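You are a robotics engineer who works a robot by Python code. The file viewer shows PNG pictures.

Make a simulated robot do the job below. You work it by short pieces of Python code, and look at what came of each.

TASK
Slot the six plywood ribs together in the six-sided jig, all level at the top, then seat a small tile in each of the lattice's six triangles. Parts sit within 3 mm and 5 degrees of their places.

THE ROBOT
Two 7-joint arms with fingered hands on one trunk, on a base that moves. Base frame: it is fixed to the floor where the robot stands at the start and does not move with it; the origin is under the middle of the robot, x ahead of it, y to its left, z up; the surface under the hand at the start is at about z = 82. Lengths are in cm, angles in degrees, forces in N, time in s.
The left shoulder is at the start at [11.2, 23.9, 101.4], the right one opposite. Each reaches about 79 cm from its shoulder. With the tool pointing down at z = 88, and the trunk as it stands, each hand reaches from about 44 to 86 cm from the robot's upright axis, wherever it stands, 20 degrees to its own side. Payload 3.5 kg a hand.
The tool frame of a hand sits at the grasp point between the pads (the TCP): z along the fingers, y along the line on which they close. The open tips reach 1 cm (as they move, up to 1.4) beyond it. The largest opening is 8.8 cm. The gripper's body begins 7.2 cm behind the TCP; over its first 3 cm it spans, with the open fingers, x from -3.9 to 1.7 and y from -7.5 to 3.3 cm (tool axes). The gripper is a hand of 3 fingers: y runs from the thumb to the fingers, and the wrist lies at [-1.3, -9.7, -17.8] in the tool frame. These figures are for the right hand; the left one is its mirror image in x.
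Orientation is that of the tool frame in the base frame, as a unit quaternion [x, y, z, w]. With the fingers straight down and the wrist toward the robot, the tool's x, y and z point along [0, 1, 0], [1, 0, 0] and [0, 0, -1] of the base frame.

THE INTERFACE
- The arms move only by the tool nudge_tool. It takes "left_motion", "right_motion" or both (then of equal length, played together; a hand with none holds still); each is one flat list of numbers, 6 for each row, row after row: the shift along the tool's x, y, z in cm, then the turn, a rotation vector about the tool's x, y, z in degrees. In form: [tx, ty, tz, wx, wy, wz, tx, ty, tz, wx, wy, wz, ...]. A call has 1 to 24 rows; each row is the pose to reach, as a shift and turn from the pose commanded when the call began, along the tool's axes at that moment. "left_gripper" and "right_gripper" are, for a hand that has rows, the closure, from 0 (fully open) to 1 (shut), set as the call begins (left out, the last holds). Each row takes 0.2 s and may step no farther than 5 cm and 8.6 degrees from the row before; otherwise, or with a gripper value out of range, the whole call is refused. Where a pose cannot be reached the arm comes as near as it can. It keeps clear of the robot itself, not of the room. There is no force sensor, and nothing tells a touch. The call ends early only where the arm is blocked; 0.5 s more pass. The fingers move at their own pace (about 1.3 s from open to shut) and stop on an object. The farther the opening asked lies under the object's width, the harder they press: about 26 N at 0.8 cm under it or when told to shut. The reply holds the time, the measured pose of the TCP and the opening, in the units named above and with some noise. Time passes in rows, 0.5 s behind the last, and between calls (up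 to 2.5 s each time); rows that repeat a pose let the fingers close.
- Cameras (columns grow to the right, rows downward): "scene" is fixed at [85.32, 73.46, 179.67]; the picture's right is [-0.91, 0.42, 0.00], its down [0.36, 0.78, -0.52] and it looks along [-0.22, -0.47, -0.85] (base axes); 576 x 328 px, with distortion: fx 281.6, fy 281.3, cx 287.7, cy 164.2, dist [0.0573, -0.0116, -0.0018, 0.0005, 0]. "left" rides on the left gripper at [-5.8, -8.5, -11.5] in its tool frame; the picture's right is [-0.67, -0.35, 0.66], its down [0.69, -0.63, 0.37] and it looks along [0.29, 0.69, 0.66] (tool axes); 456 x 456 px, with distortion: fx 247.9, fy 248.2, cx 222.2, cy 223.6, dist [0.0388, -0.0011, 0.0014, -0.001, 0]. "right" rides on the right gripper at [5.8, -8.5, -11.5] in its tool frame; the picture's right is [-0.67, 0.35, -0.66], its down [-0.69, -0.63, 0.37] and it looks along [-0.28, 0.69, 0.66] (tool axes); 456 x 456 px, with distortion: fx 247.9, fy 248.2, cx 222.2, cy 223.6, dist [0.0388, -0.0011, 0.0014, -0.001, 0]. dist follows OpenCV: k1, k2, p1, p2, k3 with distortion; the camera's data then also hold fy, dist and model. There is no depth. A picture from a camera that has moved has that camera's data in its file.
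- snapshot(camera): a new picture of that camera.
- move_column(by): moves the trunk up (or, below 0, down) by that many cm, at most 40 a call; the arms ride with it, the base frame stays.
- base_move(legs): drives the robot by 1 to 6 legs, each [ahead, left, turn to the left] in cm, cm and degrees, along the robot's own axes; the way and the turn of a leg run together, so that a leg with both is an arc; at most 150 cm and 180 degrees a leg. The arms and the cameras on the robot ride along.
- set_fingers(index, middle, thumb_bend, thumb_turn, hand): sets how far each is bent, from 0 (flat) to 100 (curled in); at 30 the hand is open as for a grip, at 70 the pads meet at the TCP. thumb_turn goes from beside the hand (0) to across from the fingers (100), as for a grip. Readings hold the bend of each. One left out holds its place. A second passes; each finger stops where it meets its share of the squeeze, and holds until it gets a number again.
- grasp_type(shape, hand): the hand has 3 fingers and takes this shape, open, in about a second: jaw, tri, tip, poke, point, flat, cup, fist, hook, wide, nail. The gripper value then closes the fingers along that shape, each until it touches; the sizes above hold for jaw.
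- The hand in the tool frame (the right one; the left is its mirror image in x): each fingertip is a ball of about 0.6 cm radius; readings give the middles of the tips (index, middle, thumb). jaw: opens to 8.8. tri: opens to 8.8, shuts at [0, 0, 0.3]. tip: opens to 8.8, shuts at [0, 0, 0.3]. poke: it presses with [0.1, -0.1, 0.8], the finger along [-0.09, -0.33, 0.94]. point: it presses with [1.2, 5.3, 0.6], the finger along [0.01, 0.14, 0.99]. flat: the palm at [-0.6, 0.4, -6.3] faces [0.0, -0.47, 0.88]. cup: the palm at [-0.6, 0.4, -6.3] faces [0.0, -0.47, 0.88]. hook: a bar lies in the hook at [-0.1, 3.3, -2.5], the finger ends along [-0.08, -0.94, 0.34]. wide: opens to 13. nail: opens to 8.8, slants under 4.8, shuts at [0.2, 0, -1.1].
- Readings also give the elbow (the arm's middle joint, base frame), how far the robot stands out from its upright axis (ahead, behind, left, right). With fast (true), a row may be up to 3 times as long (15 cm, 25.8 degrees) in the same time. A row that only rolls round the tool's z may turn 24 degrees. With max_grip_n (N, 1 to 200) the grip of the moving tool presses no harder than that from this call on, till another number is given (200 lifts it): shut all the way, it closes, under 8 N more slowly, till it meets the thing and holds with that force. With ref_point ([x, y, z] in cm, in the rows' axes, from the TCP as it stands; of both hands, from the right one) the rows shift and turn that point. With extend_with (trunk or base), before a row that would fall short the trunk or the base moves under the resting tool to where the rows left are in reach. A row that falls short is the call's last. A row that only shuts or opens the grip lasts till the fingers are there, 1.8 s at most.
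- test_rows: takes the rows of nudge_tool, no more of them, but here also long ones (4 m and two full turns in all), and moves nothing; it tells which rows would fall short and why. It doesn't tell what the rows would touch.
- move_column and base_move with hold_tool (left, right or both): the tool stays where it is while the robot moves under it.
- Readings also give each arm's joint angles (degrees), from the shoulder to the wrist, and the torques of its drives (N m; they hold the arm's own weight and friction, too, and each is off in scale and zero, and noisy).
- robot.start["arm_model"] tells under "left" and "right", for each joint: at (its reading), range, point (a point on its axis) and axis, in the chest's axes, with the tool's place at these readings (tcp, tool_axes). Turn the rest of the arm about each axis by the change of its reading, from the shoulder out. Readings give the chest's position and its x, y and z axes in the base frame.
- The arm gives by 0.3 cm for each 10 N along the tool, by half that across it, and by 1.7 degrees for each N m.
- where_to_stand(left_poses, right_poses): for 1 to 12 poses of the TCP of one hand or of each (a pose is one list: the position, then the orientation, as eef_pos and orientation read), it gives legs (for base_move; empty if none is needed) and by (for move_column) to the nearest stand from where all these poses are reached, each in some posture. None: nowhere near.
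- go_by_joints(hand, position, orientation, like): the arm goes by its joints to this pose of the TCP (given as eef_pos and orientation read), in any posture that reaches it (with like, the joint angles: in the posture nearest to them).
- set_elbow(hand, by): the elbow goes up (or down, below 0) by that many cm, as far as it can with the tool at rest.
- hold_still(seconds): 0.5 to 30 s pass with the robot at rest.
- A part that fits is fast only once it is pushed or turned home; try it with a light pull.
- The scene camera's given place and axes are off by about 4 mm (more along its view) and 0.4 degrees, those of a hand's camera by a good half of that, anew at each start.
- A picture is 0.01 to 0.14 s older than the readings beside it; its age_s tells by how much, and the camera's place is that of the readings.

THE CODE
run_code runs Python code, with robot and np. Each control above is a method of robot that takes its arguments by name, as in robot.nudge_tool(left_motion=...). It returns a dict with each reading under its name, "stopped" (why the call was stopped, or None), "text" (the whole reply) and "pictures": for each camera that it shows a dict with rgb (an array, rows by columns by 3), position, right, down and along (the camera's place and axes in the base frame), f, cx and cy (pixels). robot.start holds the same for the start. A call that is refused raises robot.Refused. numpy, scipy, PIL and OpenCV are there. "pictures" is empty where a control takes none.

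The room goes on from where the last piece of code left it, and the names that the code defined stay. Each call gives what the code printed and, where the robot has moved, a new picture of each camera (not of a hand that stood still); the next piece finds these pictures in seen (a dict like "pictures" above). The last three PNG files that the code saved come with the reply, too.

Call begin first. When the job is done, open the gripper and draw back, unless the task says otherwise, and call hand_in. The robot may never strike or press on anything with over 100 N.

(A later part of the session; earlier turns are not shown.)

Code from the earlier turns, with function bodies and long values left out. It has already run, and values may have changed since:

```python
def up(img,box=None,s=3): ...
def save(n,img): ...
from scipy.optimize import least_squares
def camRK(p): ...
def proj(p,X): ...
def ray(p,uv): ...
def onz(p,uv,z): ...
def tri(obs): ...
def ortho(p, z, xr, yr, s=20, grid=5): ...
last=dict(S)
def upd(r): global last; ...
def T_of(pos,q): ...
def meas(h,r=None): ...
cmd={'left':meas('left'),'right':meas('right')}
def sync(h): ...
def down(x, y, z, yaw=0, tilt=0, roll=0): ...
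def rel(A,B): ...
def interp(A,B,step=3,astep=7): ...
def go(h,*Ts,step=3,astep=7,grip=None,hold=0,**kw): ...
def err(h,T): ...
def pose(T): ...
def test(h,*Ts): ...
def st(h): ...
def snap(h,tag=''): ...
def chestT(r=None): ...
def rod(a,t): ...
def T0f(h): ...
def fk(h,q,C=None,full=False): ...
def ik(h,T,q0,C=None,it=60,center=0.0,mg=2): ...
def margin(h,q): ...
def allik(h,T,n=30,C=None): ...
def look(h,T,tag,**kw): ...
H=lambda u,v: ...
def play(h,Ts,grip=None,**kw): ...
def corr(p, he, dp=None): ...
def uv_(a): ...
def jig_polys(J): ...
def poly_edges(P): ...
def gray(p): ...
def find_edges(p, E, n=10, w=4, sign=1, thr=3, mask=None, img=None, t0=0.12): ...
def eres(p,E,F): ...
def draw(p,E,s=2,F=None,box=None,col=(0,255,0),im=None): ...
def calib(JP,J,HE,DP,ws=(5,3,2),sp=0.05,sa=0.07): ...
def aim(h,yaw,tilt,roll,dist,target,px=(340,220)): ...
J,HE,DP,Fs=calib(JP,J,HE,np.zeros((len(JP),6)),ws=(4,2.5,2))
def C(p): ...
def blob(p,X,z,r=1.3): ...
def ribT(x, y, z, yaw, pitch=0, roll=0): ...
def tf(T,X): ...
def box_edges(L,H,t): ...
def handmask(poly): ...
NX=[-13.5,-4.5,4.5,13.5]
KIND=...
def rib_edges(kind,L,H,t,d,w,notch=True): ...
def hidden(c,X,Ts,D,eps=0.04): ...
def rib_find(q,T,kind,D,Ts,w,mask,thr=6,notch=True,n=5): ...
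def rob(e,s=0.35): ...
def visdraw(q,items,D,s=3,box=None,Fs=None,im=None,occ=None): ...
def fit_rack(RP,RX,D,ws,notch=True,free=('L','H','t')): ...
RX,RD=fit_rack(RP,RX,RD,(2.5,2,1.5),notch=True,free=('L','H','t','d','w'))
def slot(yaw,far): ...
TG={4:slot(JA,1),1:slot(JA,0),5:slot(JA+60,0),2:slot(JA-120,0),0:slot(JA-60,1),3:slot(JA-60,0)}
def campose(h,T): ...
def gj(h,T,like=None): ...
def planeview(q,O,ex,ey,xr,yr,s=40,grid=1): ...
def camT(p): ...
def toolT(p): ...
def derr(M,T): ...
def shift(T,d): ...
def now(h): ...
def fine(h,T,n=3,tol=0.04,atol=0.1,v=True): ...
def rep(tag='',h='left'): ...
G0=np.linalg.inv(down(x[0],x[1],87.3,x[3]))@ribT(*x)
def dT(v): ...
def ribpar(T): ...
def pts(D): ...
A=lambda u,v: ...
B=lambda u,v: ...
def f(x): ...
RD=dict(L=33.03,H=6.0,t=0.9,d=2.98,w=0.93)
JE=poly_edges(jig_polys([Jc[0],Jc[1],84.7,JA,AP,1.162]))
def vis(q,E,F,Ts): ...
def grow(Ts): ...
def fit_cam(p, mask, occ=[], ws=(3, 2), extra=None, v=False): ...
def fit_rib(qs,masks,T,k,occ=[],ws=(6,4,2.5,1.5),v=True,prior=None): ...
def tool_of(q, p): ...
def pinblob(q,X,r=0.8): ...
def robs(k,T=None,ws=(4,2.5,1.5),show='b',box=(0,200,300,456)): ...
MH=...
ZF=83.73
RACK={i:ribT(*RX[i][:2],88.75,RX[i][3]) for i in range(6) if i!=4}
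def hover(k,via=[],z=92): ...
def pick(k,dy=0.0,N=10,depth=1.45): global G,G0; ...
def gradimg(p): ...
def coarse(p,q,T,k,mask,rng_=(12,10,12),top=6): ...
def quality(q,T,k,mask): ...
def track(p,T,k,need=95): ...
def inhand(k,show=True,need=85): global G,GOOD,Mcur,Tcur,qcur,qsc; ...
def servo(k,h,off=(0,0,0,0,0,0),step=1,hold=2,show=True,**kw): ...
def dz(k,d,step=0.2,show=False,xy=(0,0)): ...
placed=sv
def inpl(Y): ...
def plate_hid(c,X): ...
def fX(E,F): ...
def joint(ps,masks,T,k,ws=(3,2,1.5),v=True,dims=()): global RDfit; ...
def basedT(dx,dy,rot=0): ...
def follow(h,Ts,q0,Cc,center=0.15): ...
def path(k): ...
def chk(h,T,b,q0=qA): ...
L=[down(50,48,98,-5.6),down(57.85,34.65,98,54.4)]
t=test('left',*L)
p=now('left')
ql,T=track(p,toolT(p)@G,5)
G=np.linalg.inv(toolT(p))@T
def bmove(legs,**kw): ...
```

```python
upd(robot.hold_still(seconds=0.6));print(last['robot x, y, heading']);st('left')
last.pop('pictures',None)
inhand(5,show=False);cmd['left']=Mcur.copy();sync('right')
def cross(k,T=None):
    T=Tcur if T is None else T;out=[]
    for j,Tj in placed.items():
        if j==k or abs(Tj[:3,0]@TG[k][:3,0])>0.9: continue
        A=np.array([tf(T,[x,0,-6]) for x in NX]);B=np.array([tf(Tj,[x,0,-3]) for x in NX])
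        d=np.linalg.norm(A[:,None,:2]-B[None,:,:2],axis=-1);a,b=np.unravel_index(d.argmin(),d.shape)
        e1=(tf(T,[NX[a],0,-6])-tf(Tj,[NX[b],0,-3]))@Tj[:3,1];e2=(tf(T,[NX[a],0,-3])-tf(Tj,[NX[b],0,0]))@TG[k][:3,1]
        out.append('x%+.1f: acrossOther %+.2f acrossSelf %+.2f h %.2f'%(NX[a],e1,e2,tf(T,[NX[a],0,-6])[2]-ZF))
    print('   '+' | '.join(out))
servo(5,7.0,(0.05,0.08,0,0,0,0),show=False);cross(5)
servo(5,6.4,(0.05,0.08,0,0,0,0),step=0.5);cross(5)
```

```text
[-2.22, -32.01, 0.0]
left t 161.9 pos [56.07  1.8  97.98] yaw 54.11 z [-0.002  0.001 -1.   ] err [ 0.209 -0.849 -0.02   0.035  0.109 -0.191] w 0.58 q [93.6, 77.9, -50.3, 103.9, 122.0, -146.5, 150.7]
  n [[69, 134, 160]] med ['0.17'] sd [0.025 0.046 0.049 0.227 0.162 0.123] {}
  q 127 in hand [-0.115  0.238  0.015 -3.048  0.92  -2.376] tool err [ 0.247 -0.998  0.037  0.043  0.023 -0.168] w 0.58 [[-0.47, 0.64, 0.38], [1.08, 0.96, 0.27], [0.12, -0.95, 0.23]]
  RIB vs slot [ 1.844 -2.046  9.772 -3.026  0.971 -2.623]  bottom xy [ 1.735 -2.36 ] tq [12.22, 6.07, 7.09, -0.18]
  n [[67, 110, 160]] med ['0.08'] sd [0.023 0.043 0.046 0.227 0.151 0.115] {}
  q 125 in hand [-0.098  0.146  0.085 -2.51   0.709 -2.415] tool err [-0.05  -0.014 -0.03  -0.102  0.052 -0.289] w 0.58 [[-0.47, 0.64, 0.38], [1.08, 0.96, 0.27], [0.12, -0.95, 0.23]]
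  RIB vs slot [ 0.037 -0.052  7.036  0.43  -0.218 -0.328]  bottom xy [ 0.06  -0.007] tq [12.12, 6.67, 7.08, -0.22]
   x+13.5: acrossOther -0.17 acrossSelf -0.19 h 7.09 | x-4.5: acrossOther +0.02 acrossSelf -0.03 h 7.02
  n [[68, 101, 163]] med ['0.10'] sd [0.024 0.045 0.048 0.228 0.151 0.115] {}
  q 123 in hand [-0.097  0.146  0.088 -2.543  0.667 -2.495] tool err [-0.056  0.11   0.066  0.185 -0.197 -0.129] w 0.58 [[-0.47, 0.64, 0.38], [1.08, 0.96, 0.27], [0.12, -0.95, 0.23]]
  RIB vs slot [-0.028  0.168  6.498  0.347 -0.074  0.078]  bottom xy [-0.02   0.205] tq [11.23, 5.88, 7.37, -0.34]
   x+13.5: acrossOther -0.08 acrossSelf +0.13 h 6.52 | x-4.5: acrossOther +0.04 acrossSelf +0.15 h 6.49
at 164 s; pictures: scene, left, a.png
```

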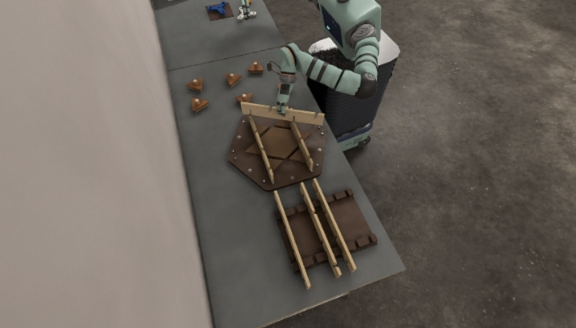

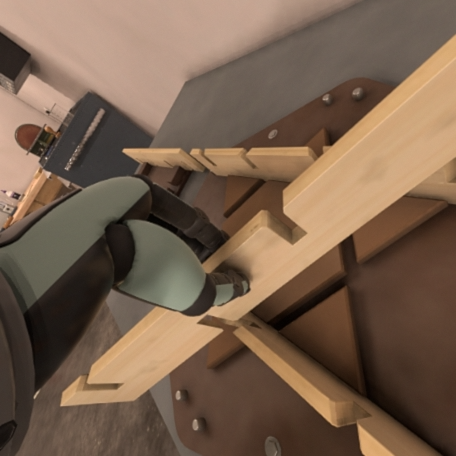

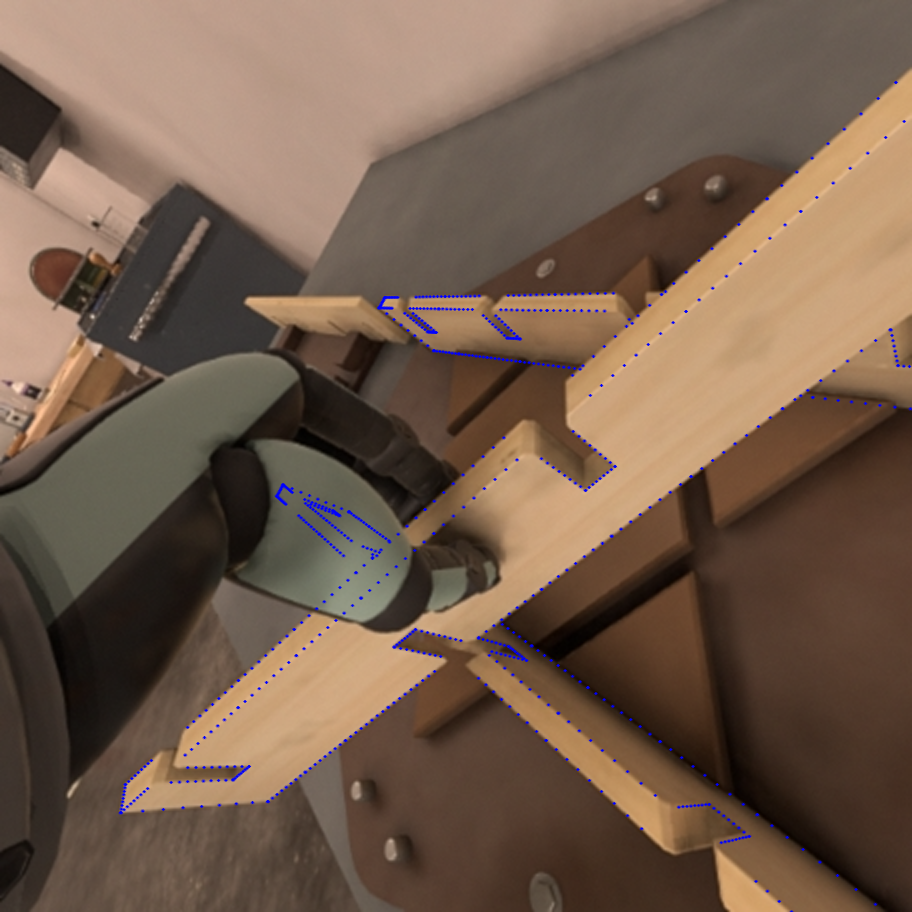

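```python
dz(5,-1.0,step=0.25,xy=(0.05,-0.07));cross(5)
dz(5,-1.8,step=0.3,show=True);cross(5)
```

```text
n [[64, 111, 160]] med ['0.09'] sd [0.023 0.044 0.045 0.223 0.152 0.115] {}
  q 126 in hand [-0.055  0.12   0.056 -2.664  1.365 -2.33 ] tool err [ 0.009  0.131  0.059  0.088 -0.279 -0.147] w 0.47 [[-0.47, 0.74, 0.4], [1.03, 0.78, 0.28], [0.05, -0.95, 0.16]]
  RIB vs slot [0.103 0.13  5.459 0.178 0.494 0.241]  bottom xy [0.052 0.149] tq [11.29, 6.4, 7.21, 0.12]
   x+13.5: acrossOther -0.03 acrossSelf +0.12 h 5.34 | x-4.5: acrossOther +0.06 acrossSelf +0.09 h 5.50
  n [[64, 123, 157]] med ['0.08'] sd [0.021 0.042 0.044 0.224 0.154 0.115] {}
  q 119 in hand [-0.056  0.123  0.051 -2.711  1.281 -2.344] tool err [ 0.029  0.046  0.026  0.227 -0.306 -0.077] w 0.47 [[-0.47, 0.74, 0.4], [1.03, 0.78, 0.28], [0.05, -0.95, 0.16]]
  RIB vs slot [0.17  0.073 3.621 0.262 0.468 0.295]  bottom xy [0.121 0.1  ] tq [11.08, 7.57, 7.14, 0.24]
   x+13.5: acrossOther +0.01 acrossSelf +0.08 h 3.51 | x-4.5: acrossOther +0.10 acrossSelf +0.03 h 3.66
at 167 s; pictures: scene, left, a.png
```

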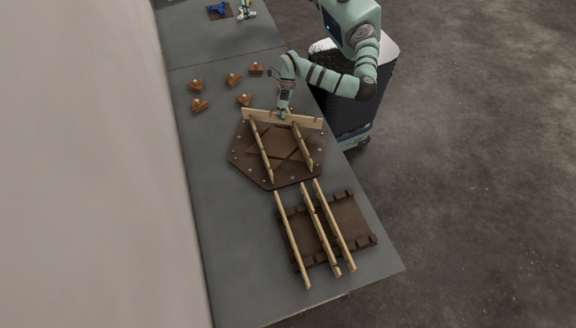

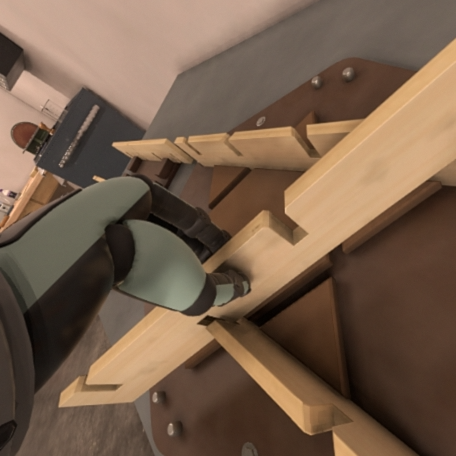

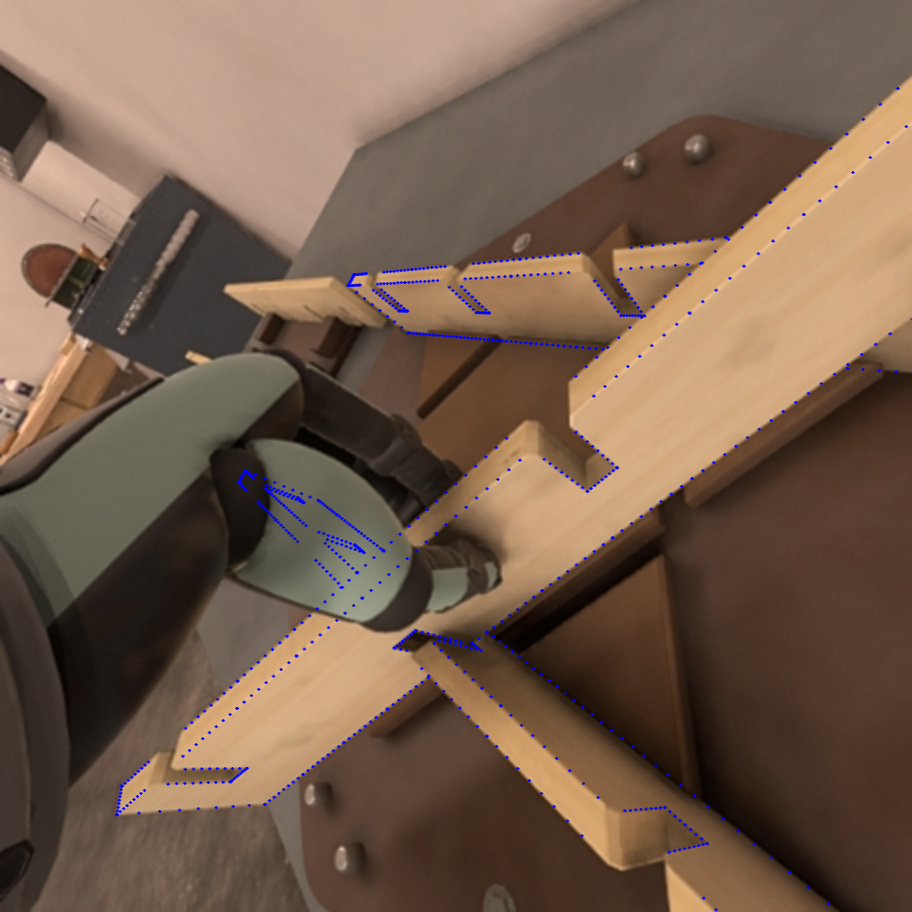

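```python
dz(5,-0.7,step=0.15,xy=(-0.08,0));cross(5)
dz(5,-0.7,step=0.15);cross(5)
```

```text
n [[45, 126, 156]] med ['0.11'] sd [0.021 0.044 0.046 0.232 0.158 0.119] {}
  q 116 in hand [-0.064  0.1    0.059 -2.224  0.862 -2.417] tool err [ 0.029 -0.02  -0.008  0.163 -0.318 -0.075] w 0.47 [[-0.47, 0.74, 0.4], [1.03, 0.78, 0.28], [0.05, -0.95, 0.16]]
  RIB vs slot [ 0.12  -0.003  2.894  0.714  0.016  0.218]  bottom xy [0.118 0.071] tq [11.29, 6.58, 7.2, -0.01]
   x+13.5: acrossOther -0.01 acrossSelf +0.01 h 2.89 | x-4.5: acrossOther +0.08 acrossSelf -0.01 h 2.90
  n [[44, 120, 154]] med ['0.12'] sd [0.021 0.048 0.046 0.247 0.156 0.122] {}
  q 108 in hand [-0.089  0.109  0.069 -2.917  0.084 -2.456] tool err [-0.036  0.001  0.005  0.214 -0.393 -0.122] w 0.47 [[-0.47, 0.74, 0.4], [1.03, 0.78, 0.28], [0.05, -0.95, 0.16]]
  RIB vs slot [ 0.029 -0.019  2.217  0.124 -0.808  0.105]  bottom xy [ 0.114 -0.005] tq [11.19, 7.01, 7.26, 0.14]
   x+13.5: acrossOther -0.07 acrossSelf -0.07 h 2.41 | x-4.5: acrossOther +0.05 acrossSelf -0.05 h 2.15
at 170 s; pictures: scene, left
```

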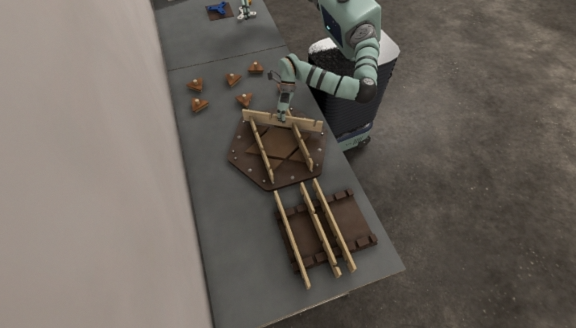

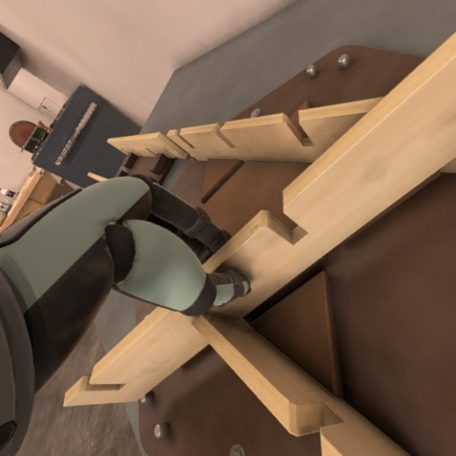

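```python
dz(5,-0.6,step=0.15);cross(5)
```

```text
n [[42, 120, 151]] med ['0.13'] sd [0.02  0.045 0.046 0.241 0.157 0.121] {}
  q 108 in hand [-0.068  0.091  0.085 -2.659  0.495 -2.518] tool err [ 0.008 -0.003 -0.033  0.153 -0.352 -0.084] w 0.46 [[-0.47, 0.74, 0.4], [1.03, 0.78, 0.28], [0.05, -0.95, 0.16]]
  RIB vs slot [ 0.088 -0.012  1.595  0.299 -0.392  0.096]  bottom xy [0.129 0.019] tq [11.22, 7.03, 7.17, 0.39]
   x+13.5: acrossOther -0.04 acrossSelf -0.05 h 1.69 | x-4.5: acrossOther +0.07 acrossSelf -0.03 h 1.56
at 171 s; pictures: scene, left
```

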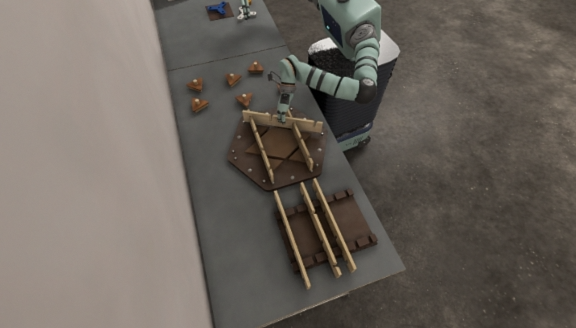

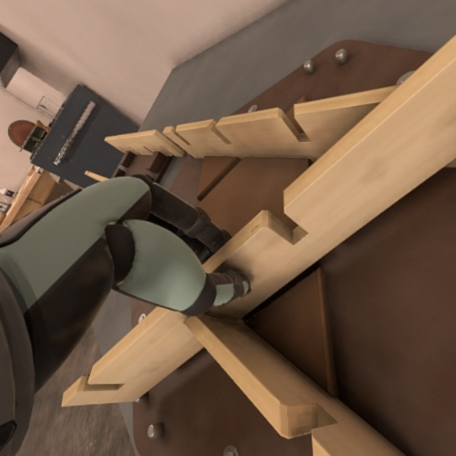

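```python
dz(5,-0.45,step=0.15,xy=(-0.13,0.04));cross(5)
dz(5,-0.5,step=0.15);cross(5)
```

```text
n [[41, 95, 142]] med ['0.12'] sd [0.023 0.045 0.048 0.252 0.159 0.123] {}
  q 110 in hand [-0.092  0.104  0.062 -2.835 -0.247 -2.696] tool err [-0.045  0.072  0.052  0.094 -0.241 -0.172] w 0.46 [[-0.58, 0.71, 0.36], [1.03, 0.78, 0.28], [0.05, -0.95, 0.16]]
  RIB vs slot [-0.152  0.074  1.207  0.028 -1.076 -0.191]  bottom xy [-0.039  0.077] tq [11.91, 7.76, 7.32, 0.1]
   x+13.5: acrossOther -0.20 acrossSelf -0.05 h 1.46 | x-4.5: acrossOther -0.03 acrossSelf +0.06 h 1.12
  n [[38, 84, 137]] med ['0.11'] sd [0.022 0.046 0.049 0.258 0.163 0.126] {}
  q 108 in hand [-0.07   0.088  0.049 -2.707 -0.161 -2.71 ] tool err [-0.052  0.106  0.084  0.133 -0.304 -0.175] w 0.46 [[-0.56, 0.82, 0.33], [0.85, 0.8, 0.29], [0.04, -0.97, 0.21]]
  RIB vs slot [-0.154  0.081  0.725  0.224 -1.016 -0.205]  bottom xy [-0.048  0.104] tq [11.84, 7.17, 6.88, 0.35]
   x+13.5: acrossOther -0.19 acrossSelf -0.04 h 0.97 | x-4.5: acrossOther -0.03 acrossSelf +0.08 h 0.65
at 174 s; pictures: scene, left
```

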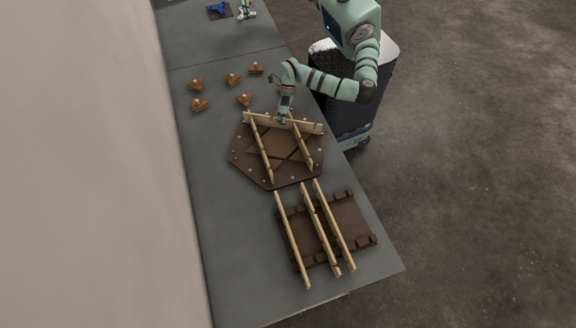

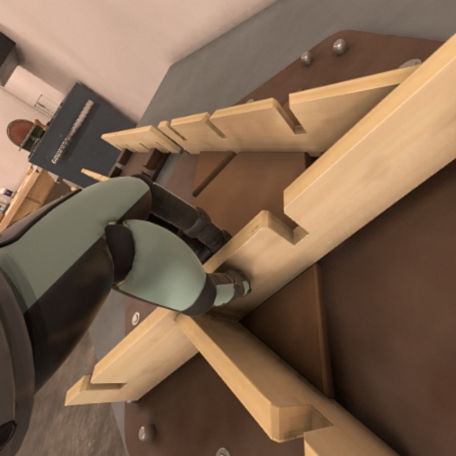

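```python
def turn(k,r,d=(0,0,0),step=0.15):
    P=TG[k].copy();P[:3,3]=cmd['left'][:3,3]
    go('left',P@dT(np.r_[d,r])@np.linalg.inv(P)@cmd['left'],step=step,astep=0.5,hold=1);inhand(k,False);cross(k)
turn(5,(0,0.8,0),(0,0,-0.35))
```

```text
n [[35, 112, 135]] med ['0.13'] sd [0.021 0.047 0.047 0.259 0.162 0.124] {}
  q 96 in hand [-0.104  0.062  0.063 -2.305 -1.493 -2.657] tool err [ 0.069  0.209  0.019  0.017  0.15  -0.081] w 0.45 [[-0.56, 0.82, 0.33], [0.85, 0.8, 0.29], [0.04, -0.97, 0.21]]
  RIB vs slot [-0.12   0.217  0.325  0.297 -1.238 -0.087]  bottom xy [0.009 0.248] tq [11.21, 7.47, 7.09, 0.44]
   x+13.5: acrossOther -0.06 acrossSelf +0.13 h 0.62 | x-4.5: acrossOther +0.09 acrossSelf +0.21 h 0.23
at 175 s; pictures: scene, left
```

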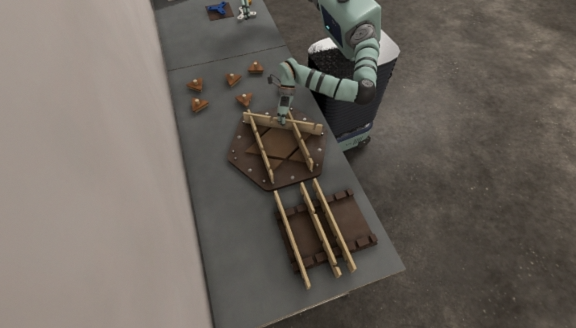

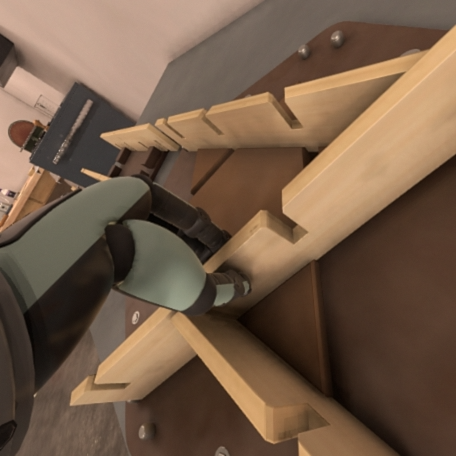

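```python
dz(5,-0.3,step=0.1,xy=(0.03,-0.08));cross(5)
dz(5,-0.2,step=0.1,show=True);cross(5)
save('b.png',up(snap('right')['rgb'],(50,110,250,310),5))
```

```text
n [[26, 90, 135]] med ['0.14'] sd [0.022 0.047 0.05  0.265 0.165 0.128] {}
  q 96 in hand [-0.074  0.053  0.064 -2.012 -0.652 -2.707] tool err [-0.036  0.143  0.162  0.093  0.13  -0.1  ] w 0.45 [[-0.56, 0.82, 0.33], [0.85, 0.8, 0.29], [0.04, -0.97, 0.21]]
  RIB vs slot [-0.106  0.013  0.168  0.645 -0.363 -0.137]  bottom xy [-0.068  0.08 ] tq [11.27, 7.57, 7.12, 0.3]
   x+13.5: acrossOther -0.21 acrossSelf -0.07 h 0.25 | x-4.5: acrossOther -0.06 acrossSelf +0.03 h 0.14
  n [[36, 109, 134]] med ['0.13'] sd [0.02  0.048 0.047 0.26  0.162 0.124] {}
  q 96 in hand [-0.068  0.066  0.114 -2.061 -0.434 -2.733] tool err [ 0.104  0.268  0.131  0.023 -0.008 -0.038] w 0.46 [[-0.56, 0.82, 0.33], [0.85, 0.8, 0.29], [0.04, -0.97, 0.21]]
  RIB vs slot [-0.064  0.206 -0.012  0.614 -0.297 -0.096]  bottom xy [-0.033  0.27 ] tq [9.22, 5.73, 5.54, 0.4]
   x+13.5: acrossOther -0.08 acrossSelf +0.14 h 0.06 | x-4.5: acrossOther +0.07 acrossSelf +0.21 h -0.04
at 177 s; pictures: scene, left, a.png, b.png
```

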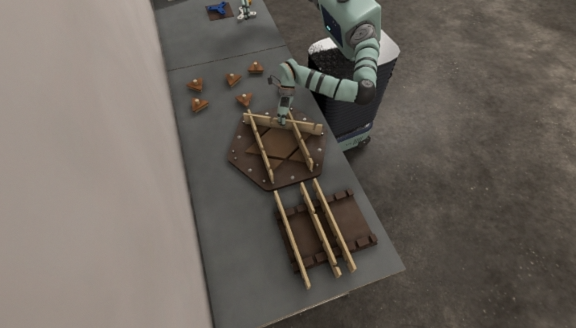

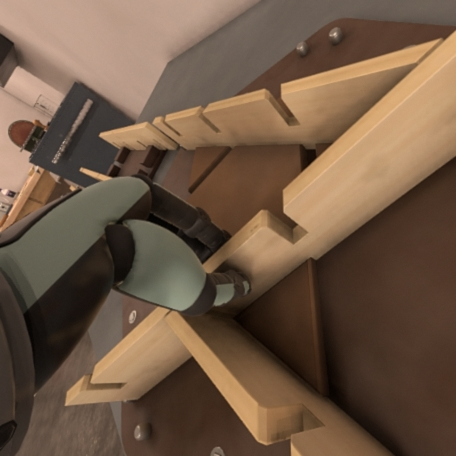

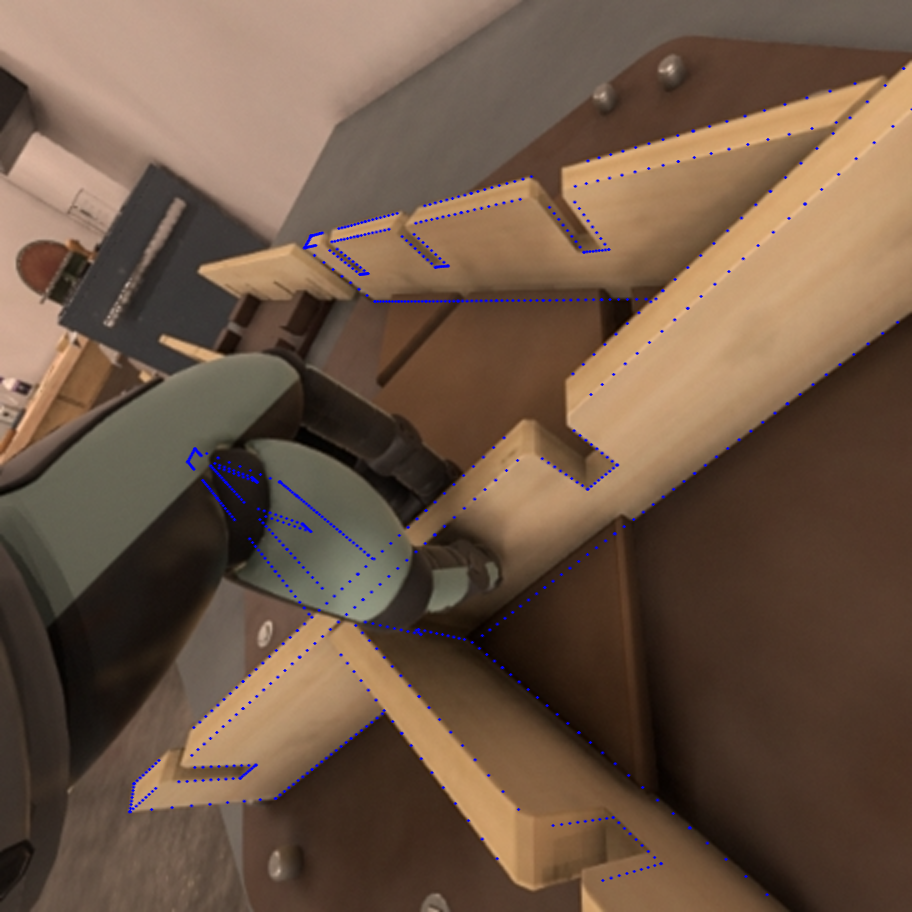

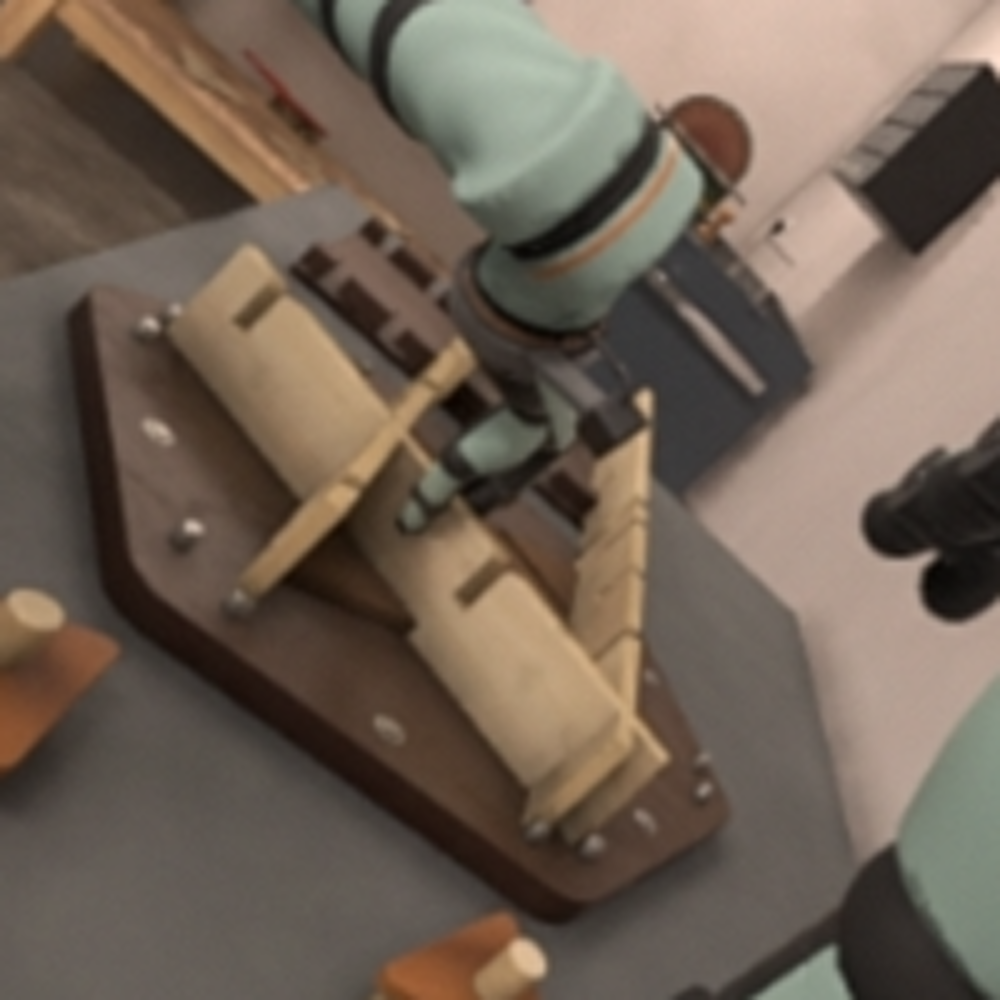

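```python
go('left',shift(cmd['left'],[0,0,0.12]))
go('left',cmd['left'],grip=0.72,hold=3)
go('left',shift(cmd['left'],[0,0,5]),step=1)
placed[5]=TG[5].copy()
def survey(ps,masks,ws=(3,2,1.5),keys=None):
    keys=keys or list(placed);dps=np.zeros((len(ps),6));E0={k:rib_edges(KIND[k],**RD) for k in placed}
    big={**RD,'t':RD['t']+0.7,'H':RD['H']+0.5,'L':RD['L']+0.4}
    for p in ps:gray(p)
    for w in ws:
        Ts=list(placed.values());Er=np.concatenate([tf(placed[k],E0[k]) for k in placed]);FF=[]
        for p,m,dp in zip(ps,masks,dps):
            q=corr(p,HE[p['cam']],dp);c=q['position']
            F=find_edges(q,JE,n=12,w=w,mask=m,thr=4)
            if len(F): F=F[~hidden(c,fX(JE,F),[shift(TT,[0,0,.25]) for TT in Ts],big)]
            F2=vis(q,Er,find_edges(q,Er,n=4,w=w,sign=0,thr=5,mask=m,t0=0.18),Ts);F2=F2[~plate_hid(c,fX(Er,F2))]
            FF.append((F,F2))
        n=6*len(keys)
        def f(x):
            P={**placed,**{k:placed[k]@dT(x[6*i:6*i+6]) for i,k in enumerate(keys)}}
            E=np.concatenate([tf(P[k],E0[k]) for k in placed]);r=[x[:n]/np.tile([.5,.5,.5,1,1,1],len(keys))]
            for j,(p,(F,F2)) in enumerate(zip(ps,FF)):
                dp=x[n+6*j:n+6+6*j];q=corr(p,HE[p['cam']],dp);r.append(dp/0.08)
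                for EE,FX in((JE,F),(E,F2)):
                    if len(FX): r.append(0.5*rob(eres(q,EE,FX)))
            return np.concatenate(r)
        o=least_squares(f,np.r_[np.zeros(n),dps.ravel()],max_nfev=15);dps=o.x[n:].reshape(-1,6)
        for i,k in enumerate(keys): placed[k]=placed[k]@dT(o.x[6*i:6*i+6])
    print([[len(a) for a in F] for F in FF]);print(dps)
    for k in placed: print(k,rel(TG[k],placed[k]))
    return [corr(p,HE[p['cam']],dp) for p,dp in zip(ps,dps)]
L=[down(52,10,101,30),down(55,17,103,-5,10),down(59,15,103,-40,10),down(58,12,100,-75)]
t=test('left',*L);print(t[:200]);assert 'every row' in t
ps=[look('left',TT,'B1') for TT in L]
qs=survey(ps,[MH]*4)
save('b.png',np.vstack([np.hstack([p['rgb'] for p in ps[:2]]),np.hstack([p['rgb'] for p in ps[2:]])]))
```

```text
every row is in reach
left fingertips at the last pose, as now bent (base frame): [[57.8, 10.1, 99.6], [59.2, 10.6, 99.7], [57.5, 14.0, 99.7]]
left t 182.2 pos [ 51.89  10.07 101.07] yaw 29.90 z [ 0.001  0.002 -1.   ] err [-0.11   0.07   0.07   0.099 -0.057 -0.101] w 2.32 q [75.2, 101.2, -31.7, 107.4, 112.1, -108.5, 93.8]
left t 184.1 pos [ 54.89  17.03 103.1 ] yaw -5.46 z [-0.173  0.015 -0.985] err [-0.11   0.03   0.1   -0.07  -0.005 -0.447] w 2.32 q [78.1, 87.5, -23.0, 71.2, 125.3, -118.6, 39.0]
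left t 186.3 pos [ 58.97  15.19 102.9 ] yaw -40.22 z [-0.134  0.114 -0.984] err [-0.03   0.19  -0.1    0.087  0.084 -0.218] w 2.32 q [93.5, 71.7, -23.4, 45.6, 130.5, -134.6, 7.0]
left t 188.2 pos [57.89 12.07 99.94] yaw -74.71 z [ 0.002 -0.002 -1.   ] err [-0.11   0.07  -0.06  -0.099 -0.129  0.288] w 2.32 q [89.9, 68.6, -20.2, 40.2, 156.2, -150.1, -11.2]
[[88, 277], [113, 280], [108, 289], [70, 199]]
[[ 0.02  -0.133  0.033 -0.017  0.041 -0.013]
 [-0.191 -0.02   0.004 -0.012  0.06   0.011]
 [ 0.041  0.045  0.023  0.003 -0.048  0.006]
 [-0.038  0.043  0.062 -0.026 -0.023  0.06 ]]
4 [ 0.034  0.023 -0.016  0.898 -0.162 -0.278]
1 [ 0.019 -0.006 -0.007  0.044 -0.058 -0.115]
5 [-0.043 -0.005  0.007  0.006 -0.033 -0.04 ]
at 188 s; pictures: scene, left, b.png
```

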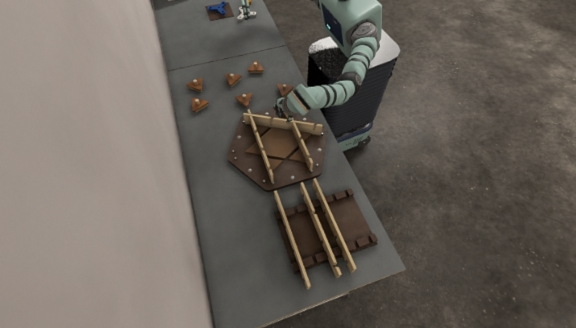

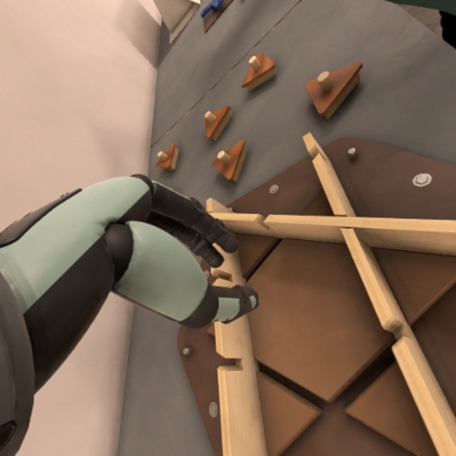

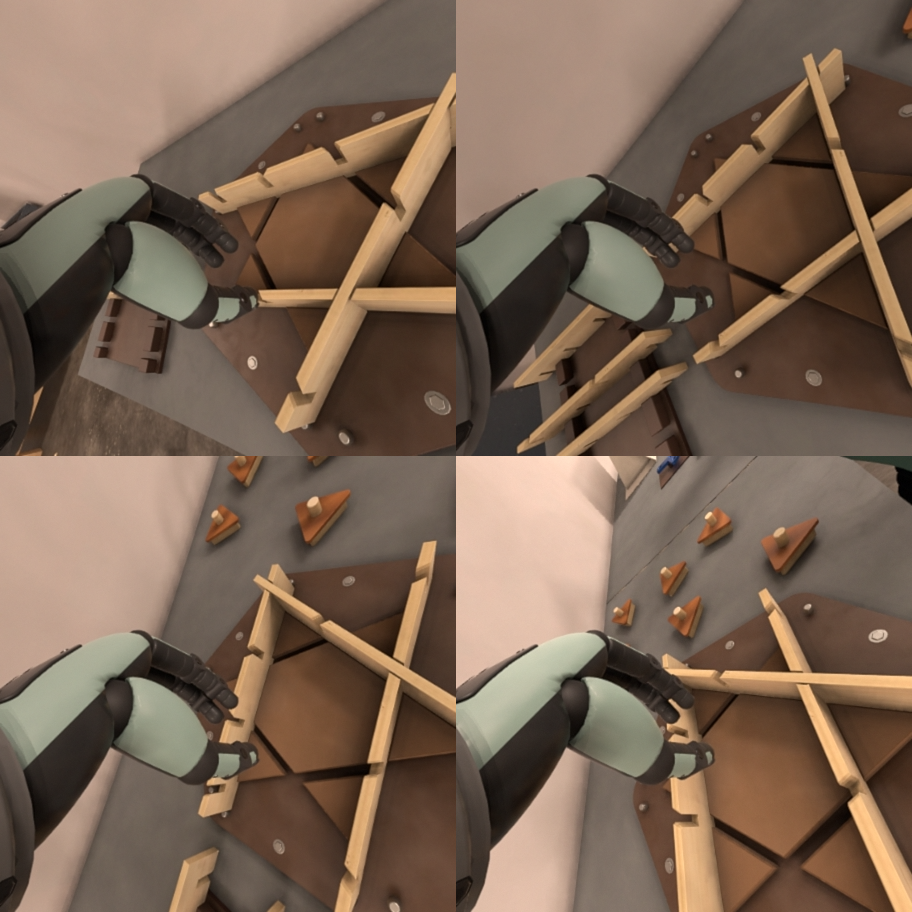

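```python
placed[4]=TG[4]@dT(np.array([0.02,0.05,-0.01,0,0,-0.2]))
go('left',down(54,2,101,-20))
Tr=shift(cmd['right'],[-6,-22,0]);t=test('right',Tr);print(t[:200]);assert 'every row' in t
go('right',Tr,hold=1);st('right')
print(last['stands out'])
bmove([[3,36,0],[5,15,0]])
upd(robot.hold_still(seconds=0.5));sync('left');sync('right');print(last['chest position'])
```

```text
every row is in reach
right fingertips at the last pose, as now bent (base frame): [[46.1, -58.6, 108.6], [47.5, -58.7, 108.6], [45.2, -66.7, 103.0]]
right t 192.6 pos [ 45.83 -62.78 105.96] yaw 79.69 z [ 0.105  0.565 -0.819] err [-0.19  -0.06  -0.04   0.102 -0.084 -0.14 ] w 8.81 q [51.2, 63.8, 21.3, 94.7, 164.2, -114.1, 2.4]
[60.9, 23.9, 57.9, 55.9]
base [6.25, 19.57, -0.6] None []
left t 196.5 pos [ 62.21  53.33 100.97] yaw -20.52 z [ 0.001  0.003 -1.   ] err [-0.613  0.341 -0.03   0.159 -0.029  0.077] w 2.32 q [65.0, 84.9, -11.8, 101.5, 120.9, -103.2, 45.2]
right t 196.5 pos [ 54.13 -11.33 105.84] yaw 79.50 z [ 0.104  0.565 -0.818] err [-0.036  0.313 -0.16   0.15   0.055  0.375] w 8.81 q [51.3, 63.9, 21.2, 94.7, 164.2, -114.1, 2.4]
[12.78, 19.0, 102.49]
at 197 s; pictures: scene, right, left
```

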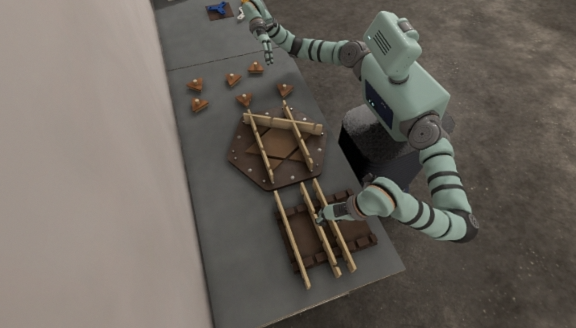

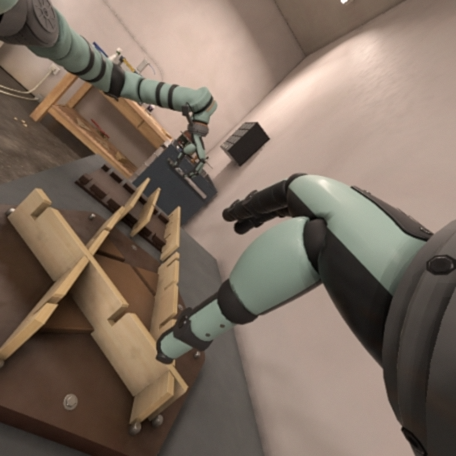

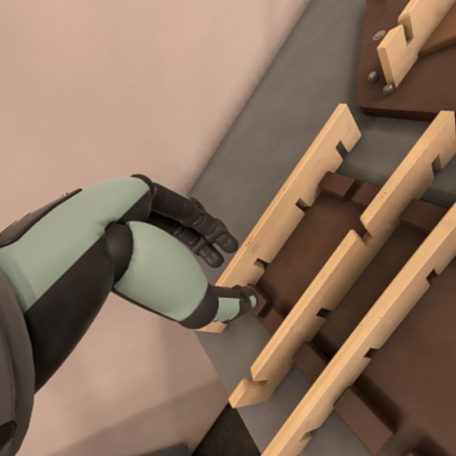

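```python
x=RX[2]
print(test('left',down(x[0],x[1],96,-5.6),down(x[0],x[1],87,-5.6),down(x[0],x[1],97,-5.6),down(63,33,97,-65),down(64.9,17.3,96,-122),down(64.9,17.3,88,-126),down(64.9,17.3,88,-130)))
hover(2)
```

```text
every row is in reach
left fingertips at the last pose, as now bent (base frame): [[63.3, 16.4, 87.6], [64.5, 15.5, 87.7], [66.3, 18.9, 87.7]]
left t 199.3 pos [62.64 50.2  91.89] yaw -5.59 z [ 0.  0. -1.] err [-0.107  0.2   -0.11   0.     0.    -0.023] w 2.32 q [58.0, 82.4, -19.7, 114.2, 99.6, -94.2, 67.1]
  rib [62.671 49.991 88.921 -5.924 -0.44   0.565] n 150 med 0.13
rack [62.747 50.    88.75  -5.568  0.     0.   ] tool [-0.087  0.116 -0.019 -0.027 -0.032  0.014]
at 199 s; pictures: scene, left, a.png
```

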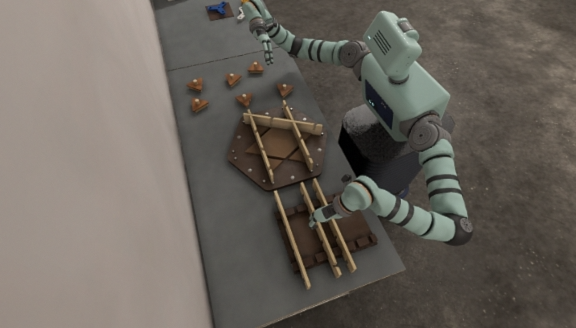

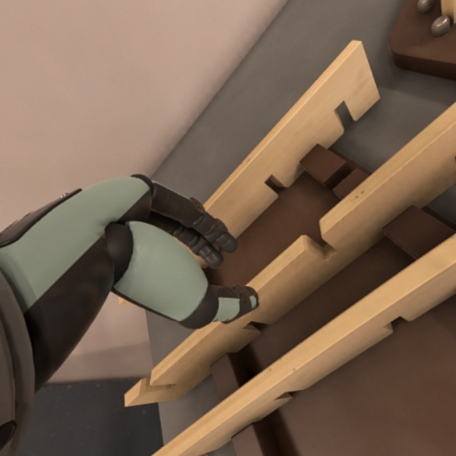

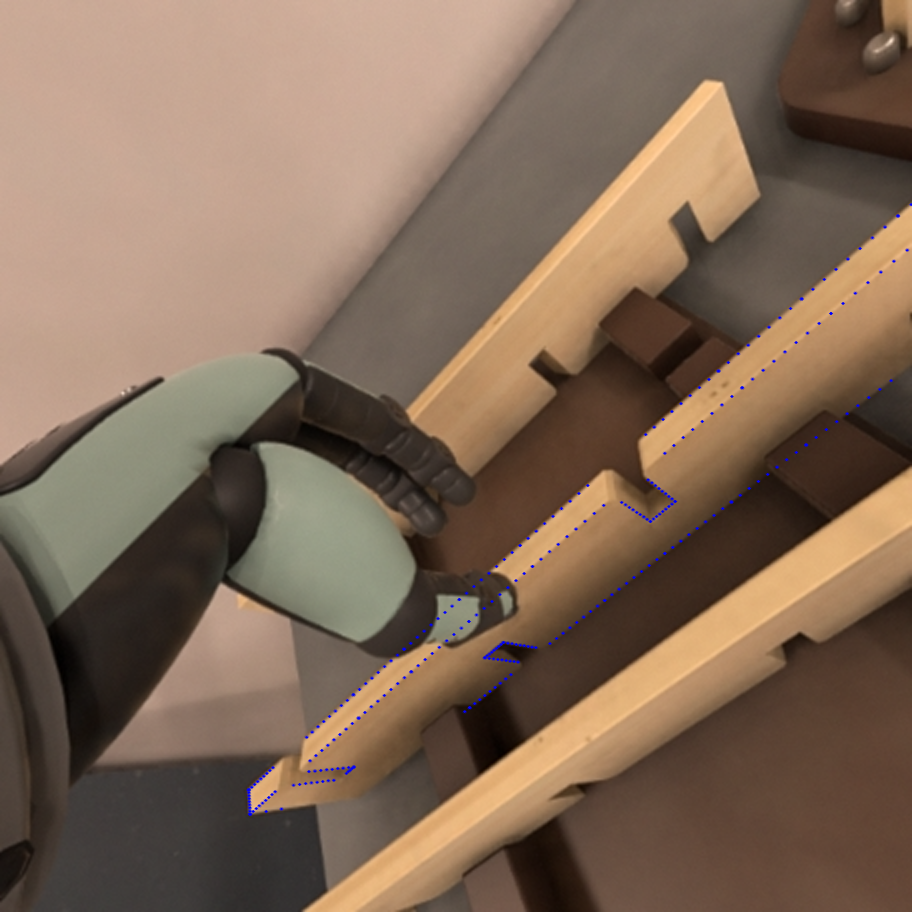

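```python
cmd['left']=shift(cmd['left'],[-0.05,0.1,-0.05])
pick(2)
def armclear(q,T,h='left'):
    F,p,a=fk(h,q,None,True);X=tf(T,np.array([[x,0,z] for x in np.linspace(-16.5,16.5,12) for z in(0,-6)]));d=[]
    for A,B in((p[1],p[3]),(p[3],p[5])):
        s=np.clip((X-A)@(B-A)/((B-A)@(B-A)),0,1);d.append(np.linalg.norm(X-A-s[:,None]*(B-A),axis=1).min())
    return np.round(d,1),np.round(p[3])
q=last['left_joint angles'];A=cmd['left']
for B in [down(64,42,96,-35),down(65,32,96,-65),down(65,24,96,-95),down(64.9,17.3,96,-123),down(64.9,17.3,88,-123)]:
    for T in interp(A,B,3,7): q,e,_=ik('left',T,q)
    A=B;print(np.round(q),round(e,2),armclear(q,B@G))
```

```text
down cam [ 0.196  0.15   0.157 -0.025 -0.132  0.102] | eef [0.233 0.119 0.18 ] w 2.32 tq [9.19, 10.28, 7.04, 1.26, -0.15, 0.23, 0.1]
closed cam [ 0.2    0.161  0.131 -0.014 -0.149  0.093] | eef [0.233 0.129 0.16 ] w 0.39 tq [9.33, 10.14, 7.08, 0.75, -0.26, 0.17, 0.05]
[[-0.41, 0.76, 0.32], [1.02, 0.84, 0.35], [-0.07, -0.96, 0.21]]
lifted cam [ 0.008  0.109  0.12  -0.005  0.046  0.132] | eef [0.073 0.209 0.12 ] w 0.4 tq [9.61, 9.81, 7.26, 0.28, -0.2, 0.29, 0.05]
[[-0.41, 0.76, 0.32], [1.02, 0.84, 0.35], [-0.07, -0.96, 0.21]]
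  rib [62.942 50.029 96.768 -4.714  0.695 -2.722] n 174 med 0.14
in hand [ 0.062  0.093 -0.103 -2.681  0.687  0.739]
[  72.   69.  -22.  105.  113. -101.   43.] 0.0 (array([34.6, 19.1]), array([ 38.,  65., 100.]))
[  82.   52.  -27.   92.  121. -107.   21.] 0.0 (array([31.5, 19.1]), array([44., 58., 98.]))
[  91.   37.  -31.   74.  134. -118.   -0.] 0.0 (array([23.9, 18.6]), array([48., 49., 99.]))
[ 104.   21.  -34.   47.  147. -135.  -20.] 0.0 (array([14.9, 13.6]), array([ 49.,  40., 103.]))
[  93.   19.  -33.   52.  136. -128.  -27.] 0.0 (array([16.8, 15.1]), array([49., 40., 98.]))
at 206 s; pictures: scene, left, a.png
```

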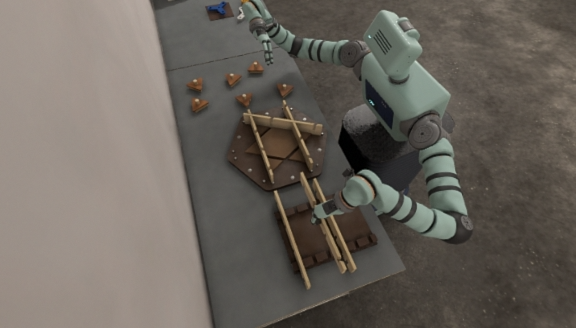

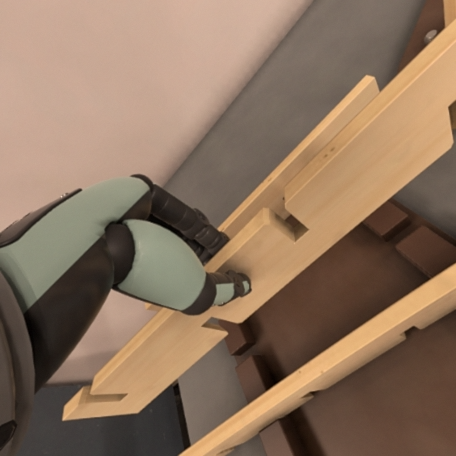

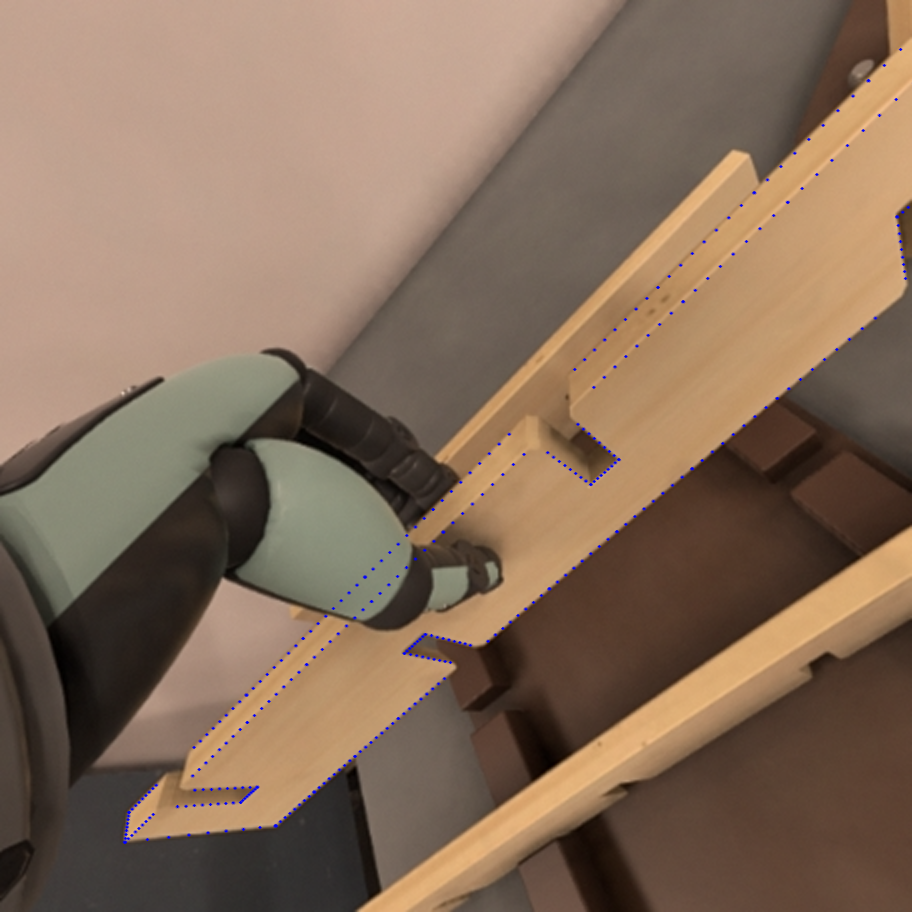

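```python
cmd['left']=shift(cmd['left'],[0.08,0.12,0.12])
go('left',down(62.8,50,97,-5.6),down(64,42,97,-35),down(65,32,97,-65),step=2,astep=4);print(last['left_elbow'],armclear(last['left_joint angles'],cmd['left']@G))
go('left',down(65,24,97,-95),down(64.9,17.3,96.5,-123.5),step=2,astep=4,hold=2);st('left');print(last['left_elbow'])
inhand(2);cross(2)
```

```text
[44.25, 57.82, 99.09] (array([31.1, 19.2]), array([45., 58., 99.]))
left t 214.0 pos [65.02 17.39 96.42] yaw -123.35 z [ 0.004  0.005 -1.   ] err [ 0.12   0.09  -0.08   0.296 -0.209  0.145] w 0.39 q [104.1, 22.0, -34.7, 48.7, 148.4, -134.7, -18.4]
[49.29, 40.07, 103.32]
  n [[44, 187, 162]] med ['0.07'] sd [0.023 0.039 0.042 0.185 0.137 0.107] {}
  q 147 in hand [ 0.029  0.117 -0.061 -3.218  0.667  0.06 ] tool err [ 0.116  0.091 -0.096  0.29  -0.249  0.204] w 0.39 [[-0.41, 0.76, 0.32], [1.02, 0.84, 0.35], [0.22, -0.9, 0.22]]
  RIB vs slot [-0.007  0.015  8.062 -3.611  0.643  2.382]  bottom xy [-0.066 -0.364] tq [17.81, 5.84, 4.54, 3.27]
   x-4.5: acrossOther +0.26 acrossSelf -0.34 h 8.13 | x+13.5: acrossOther -0.05 acrossSelf +0.38 h 7.90
at 214 s; pictures: scene, left, a.png
```

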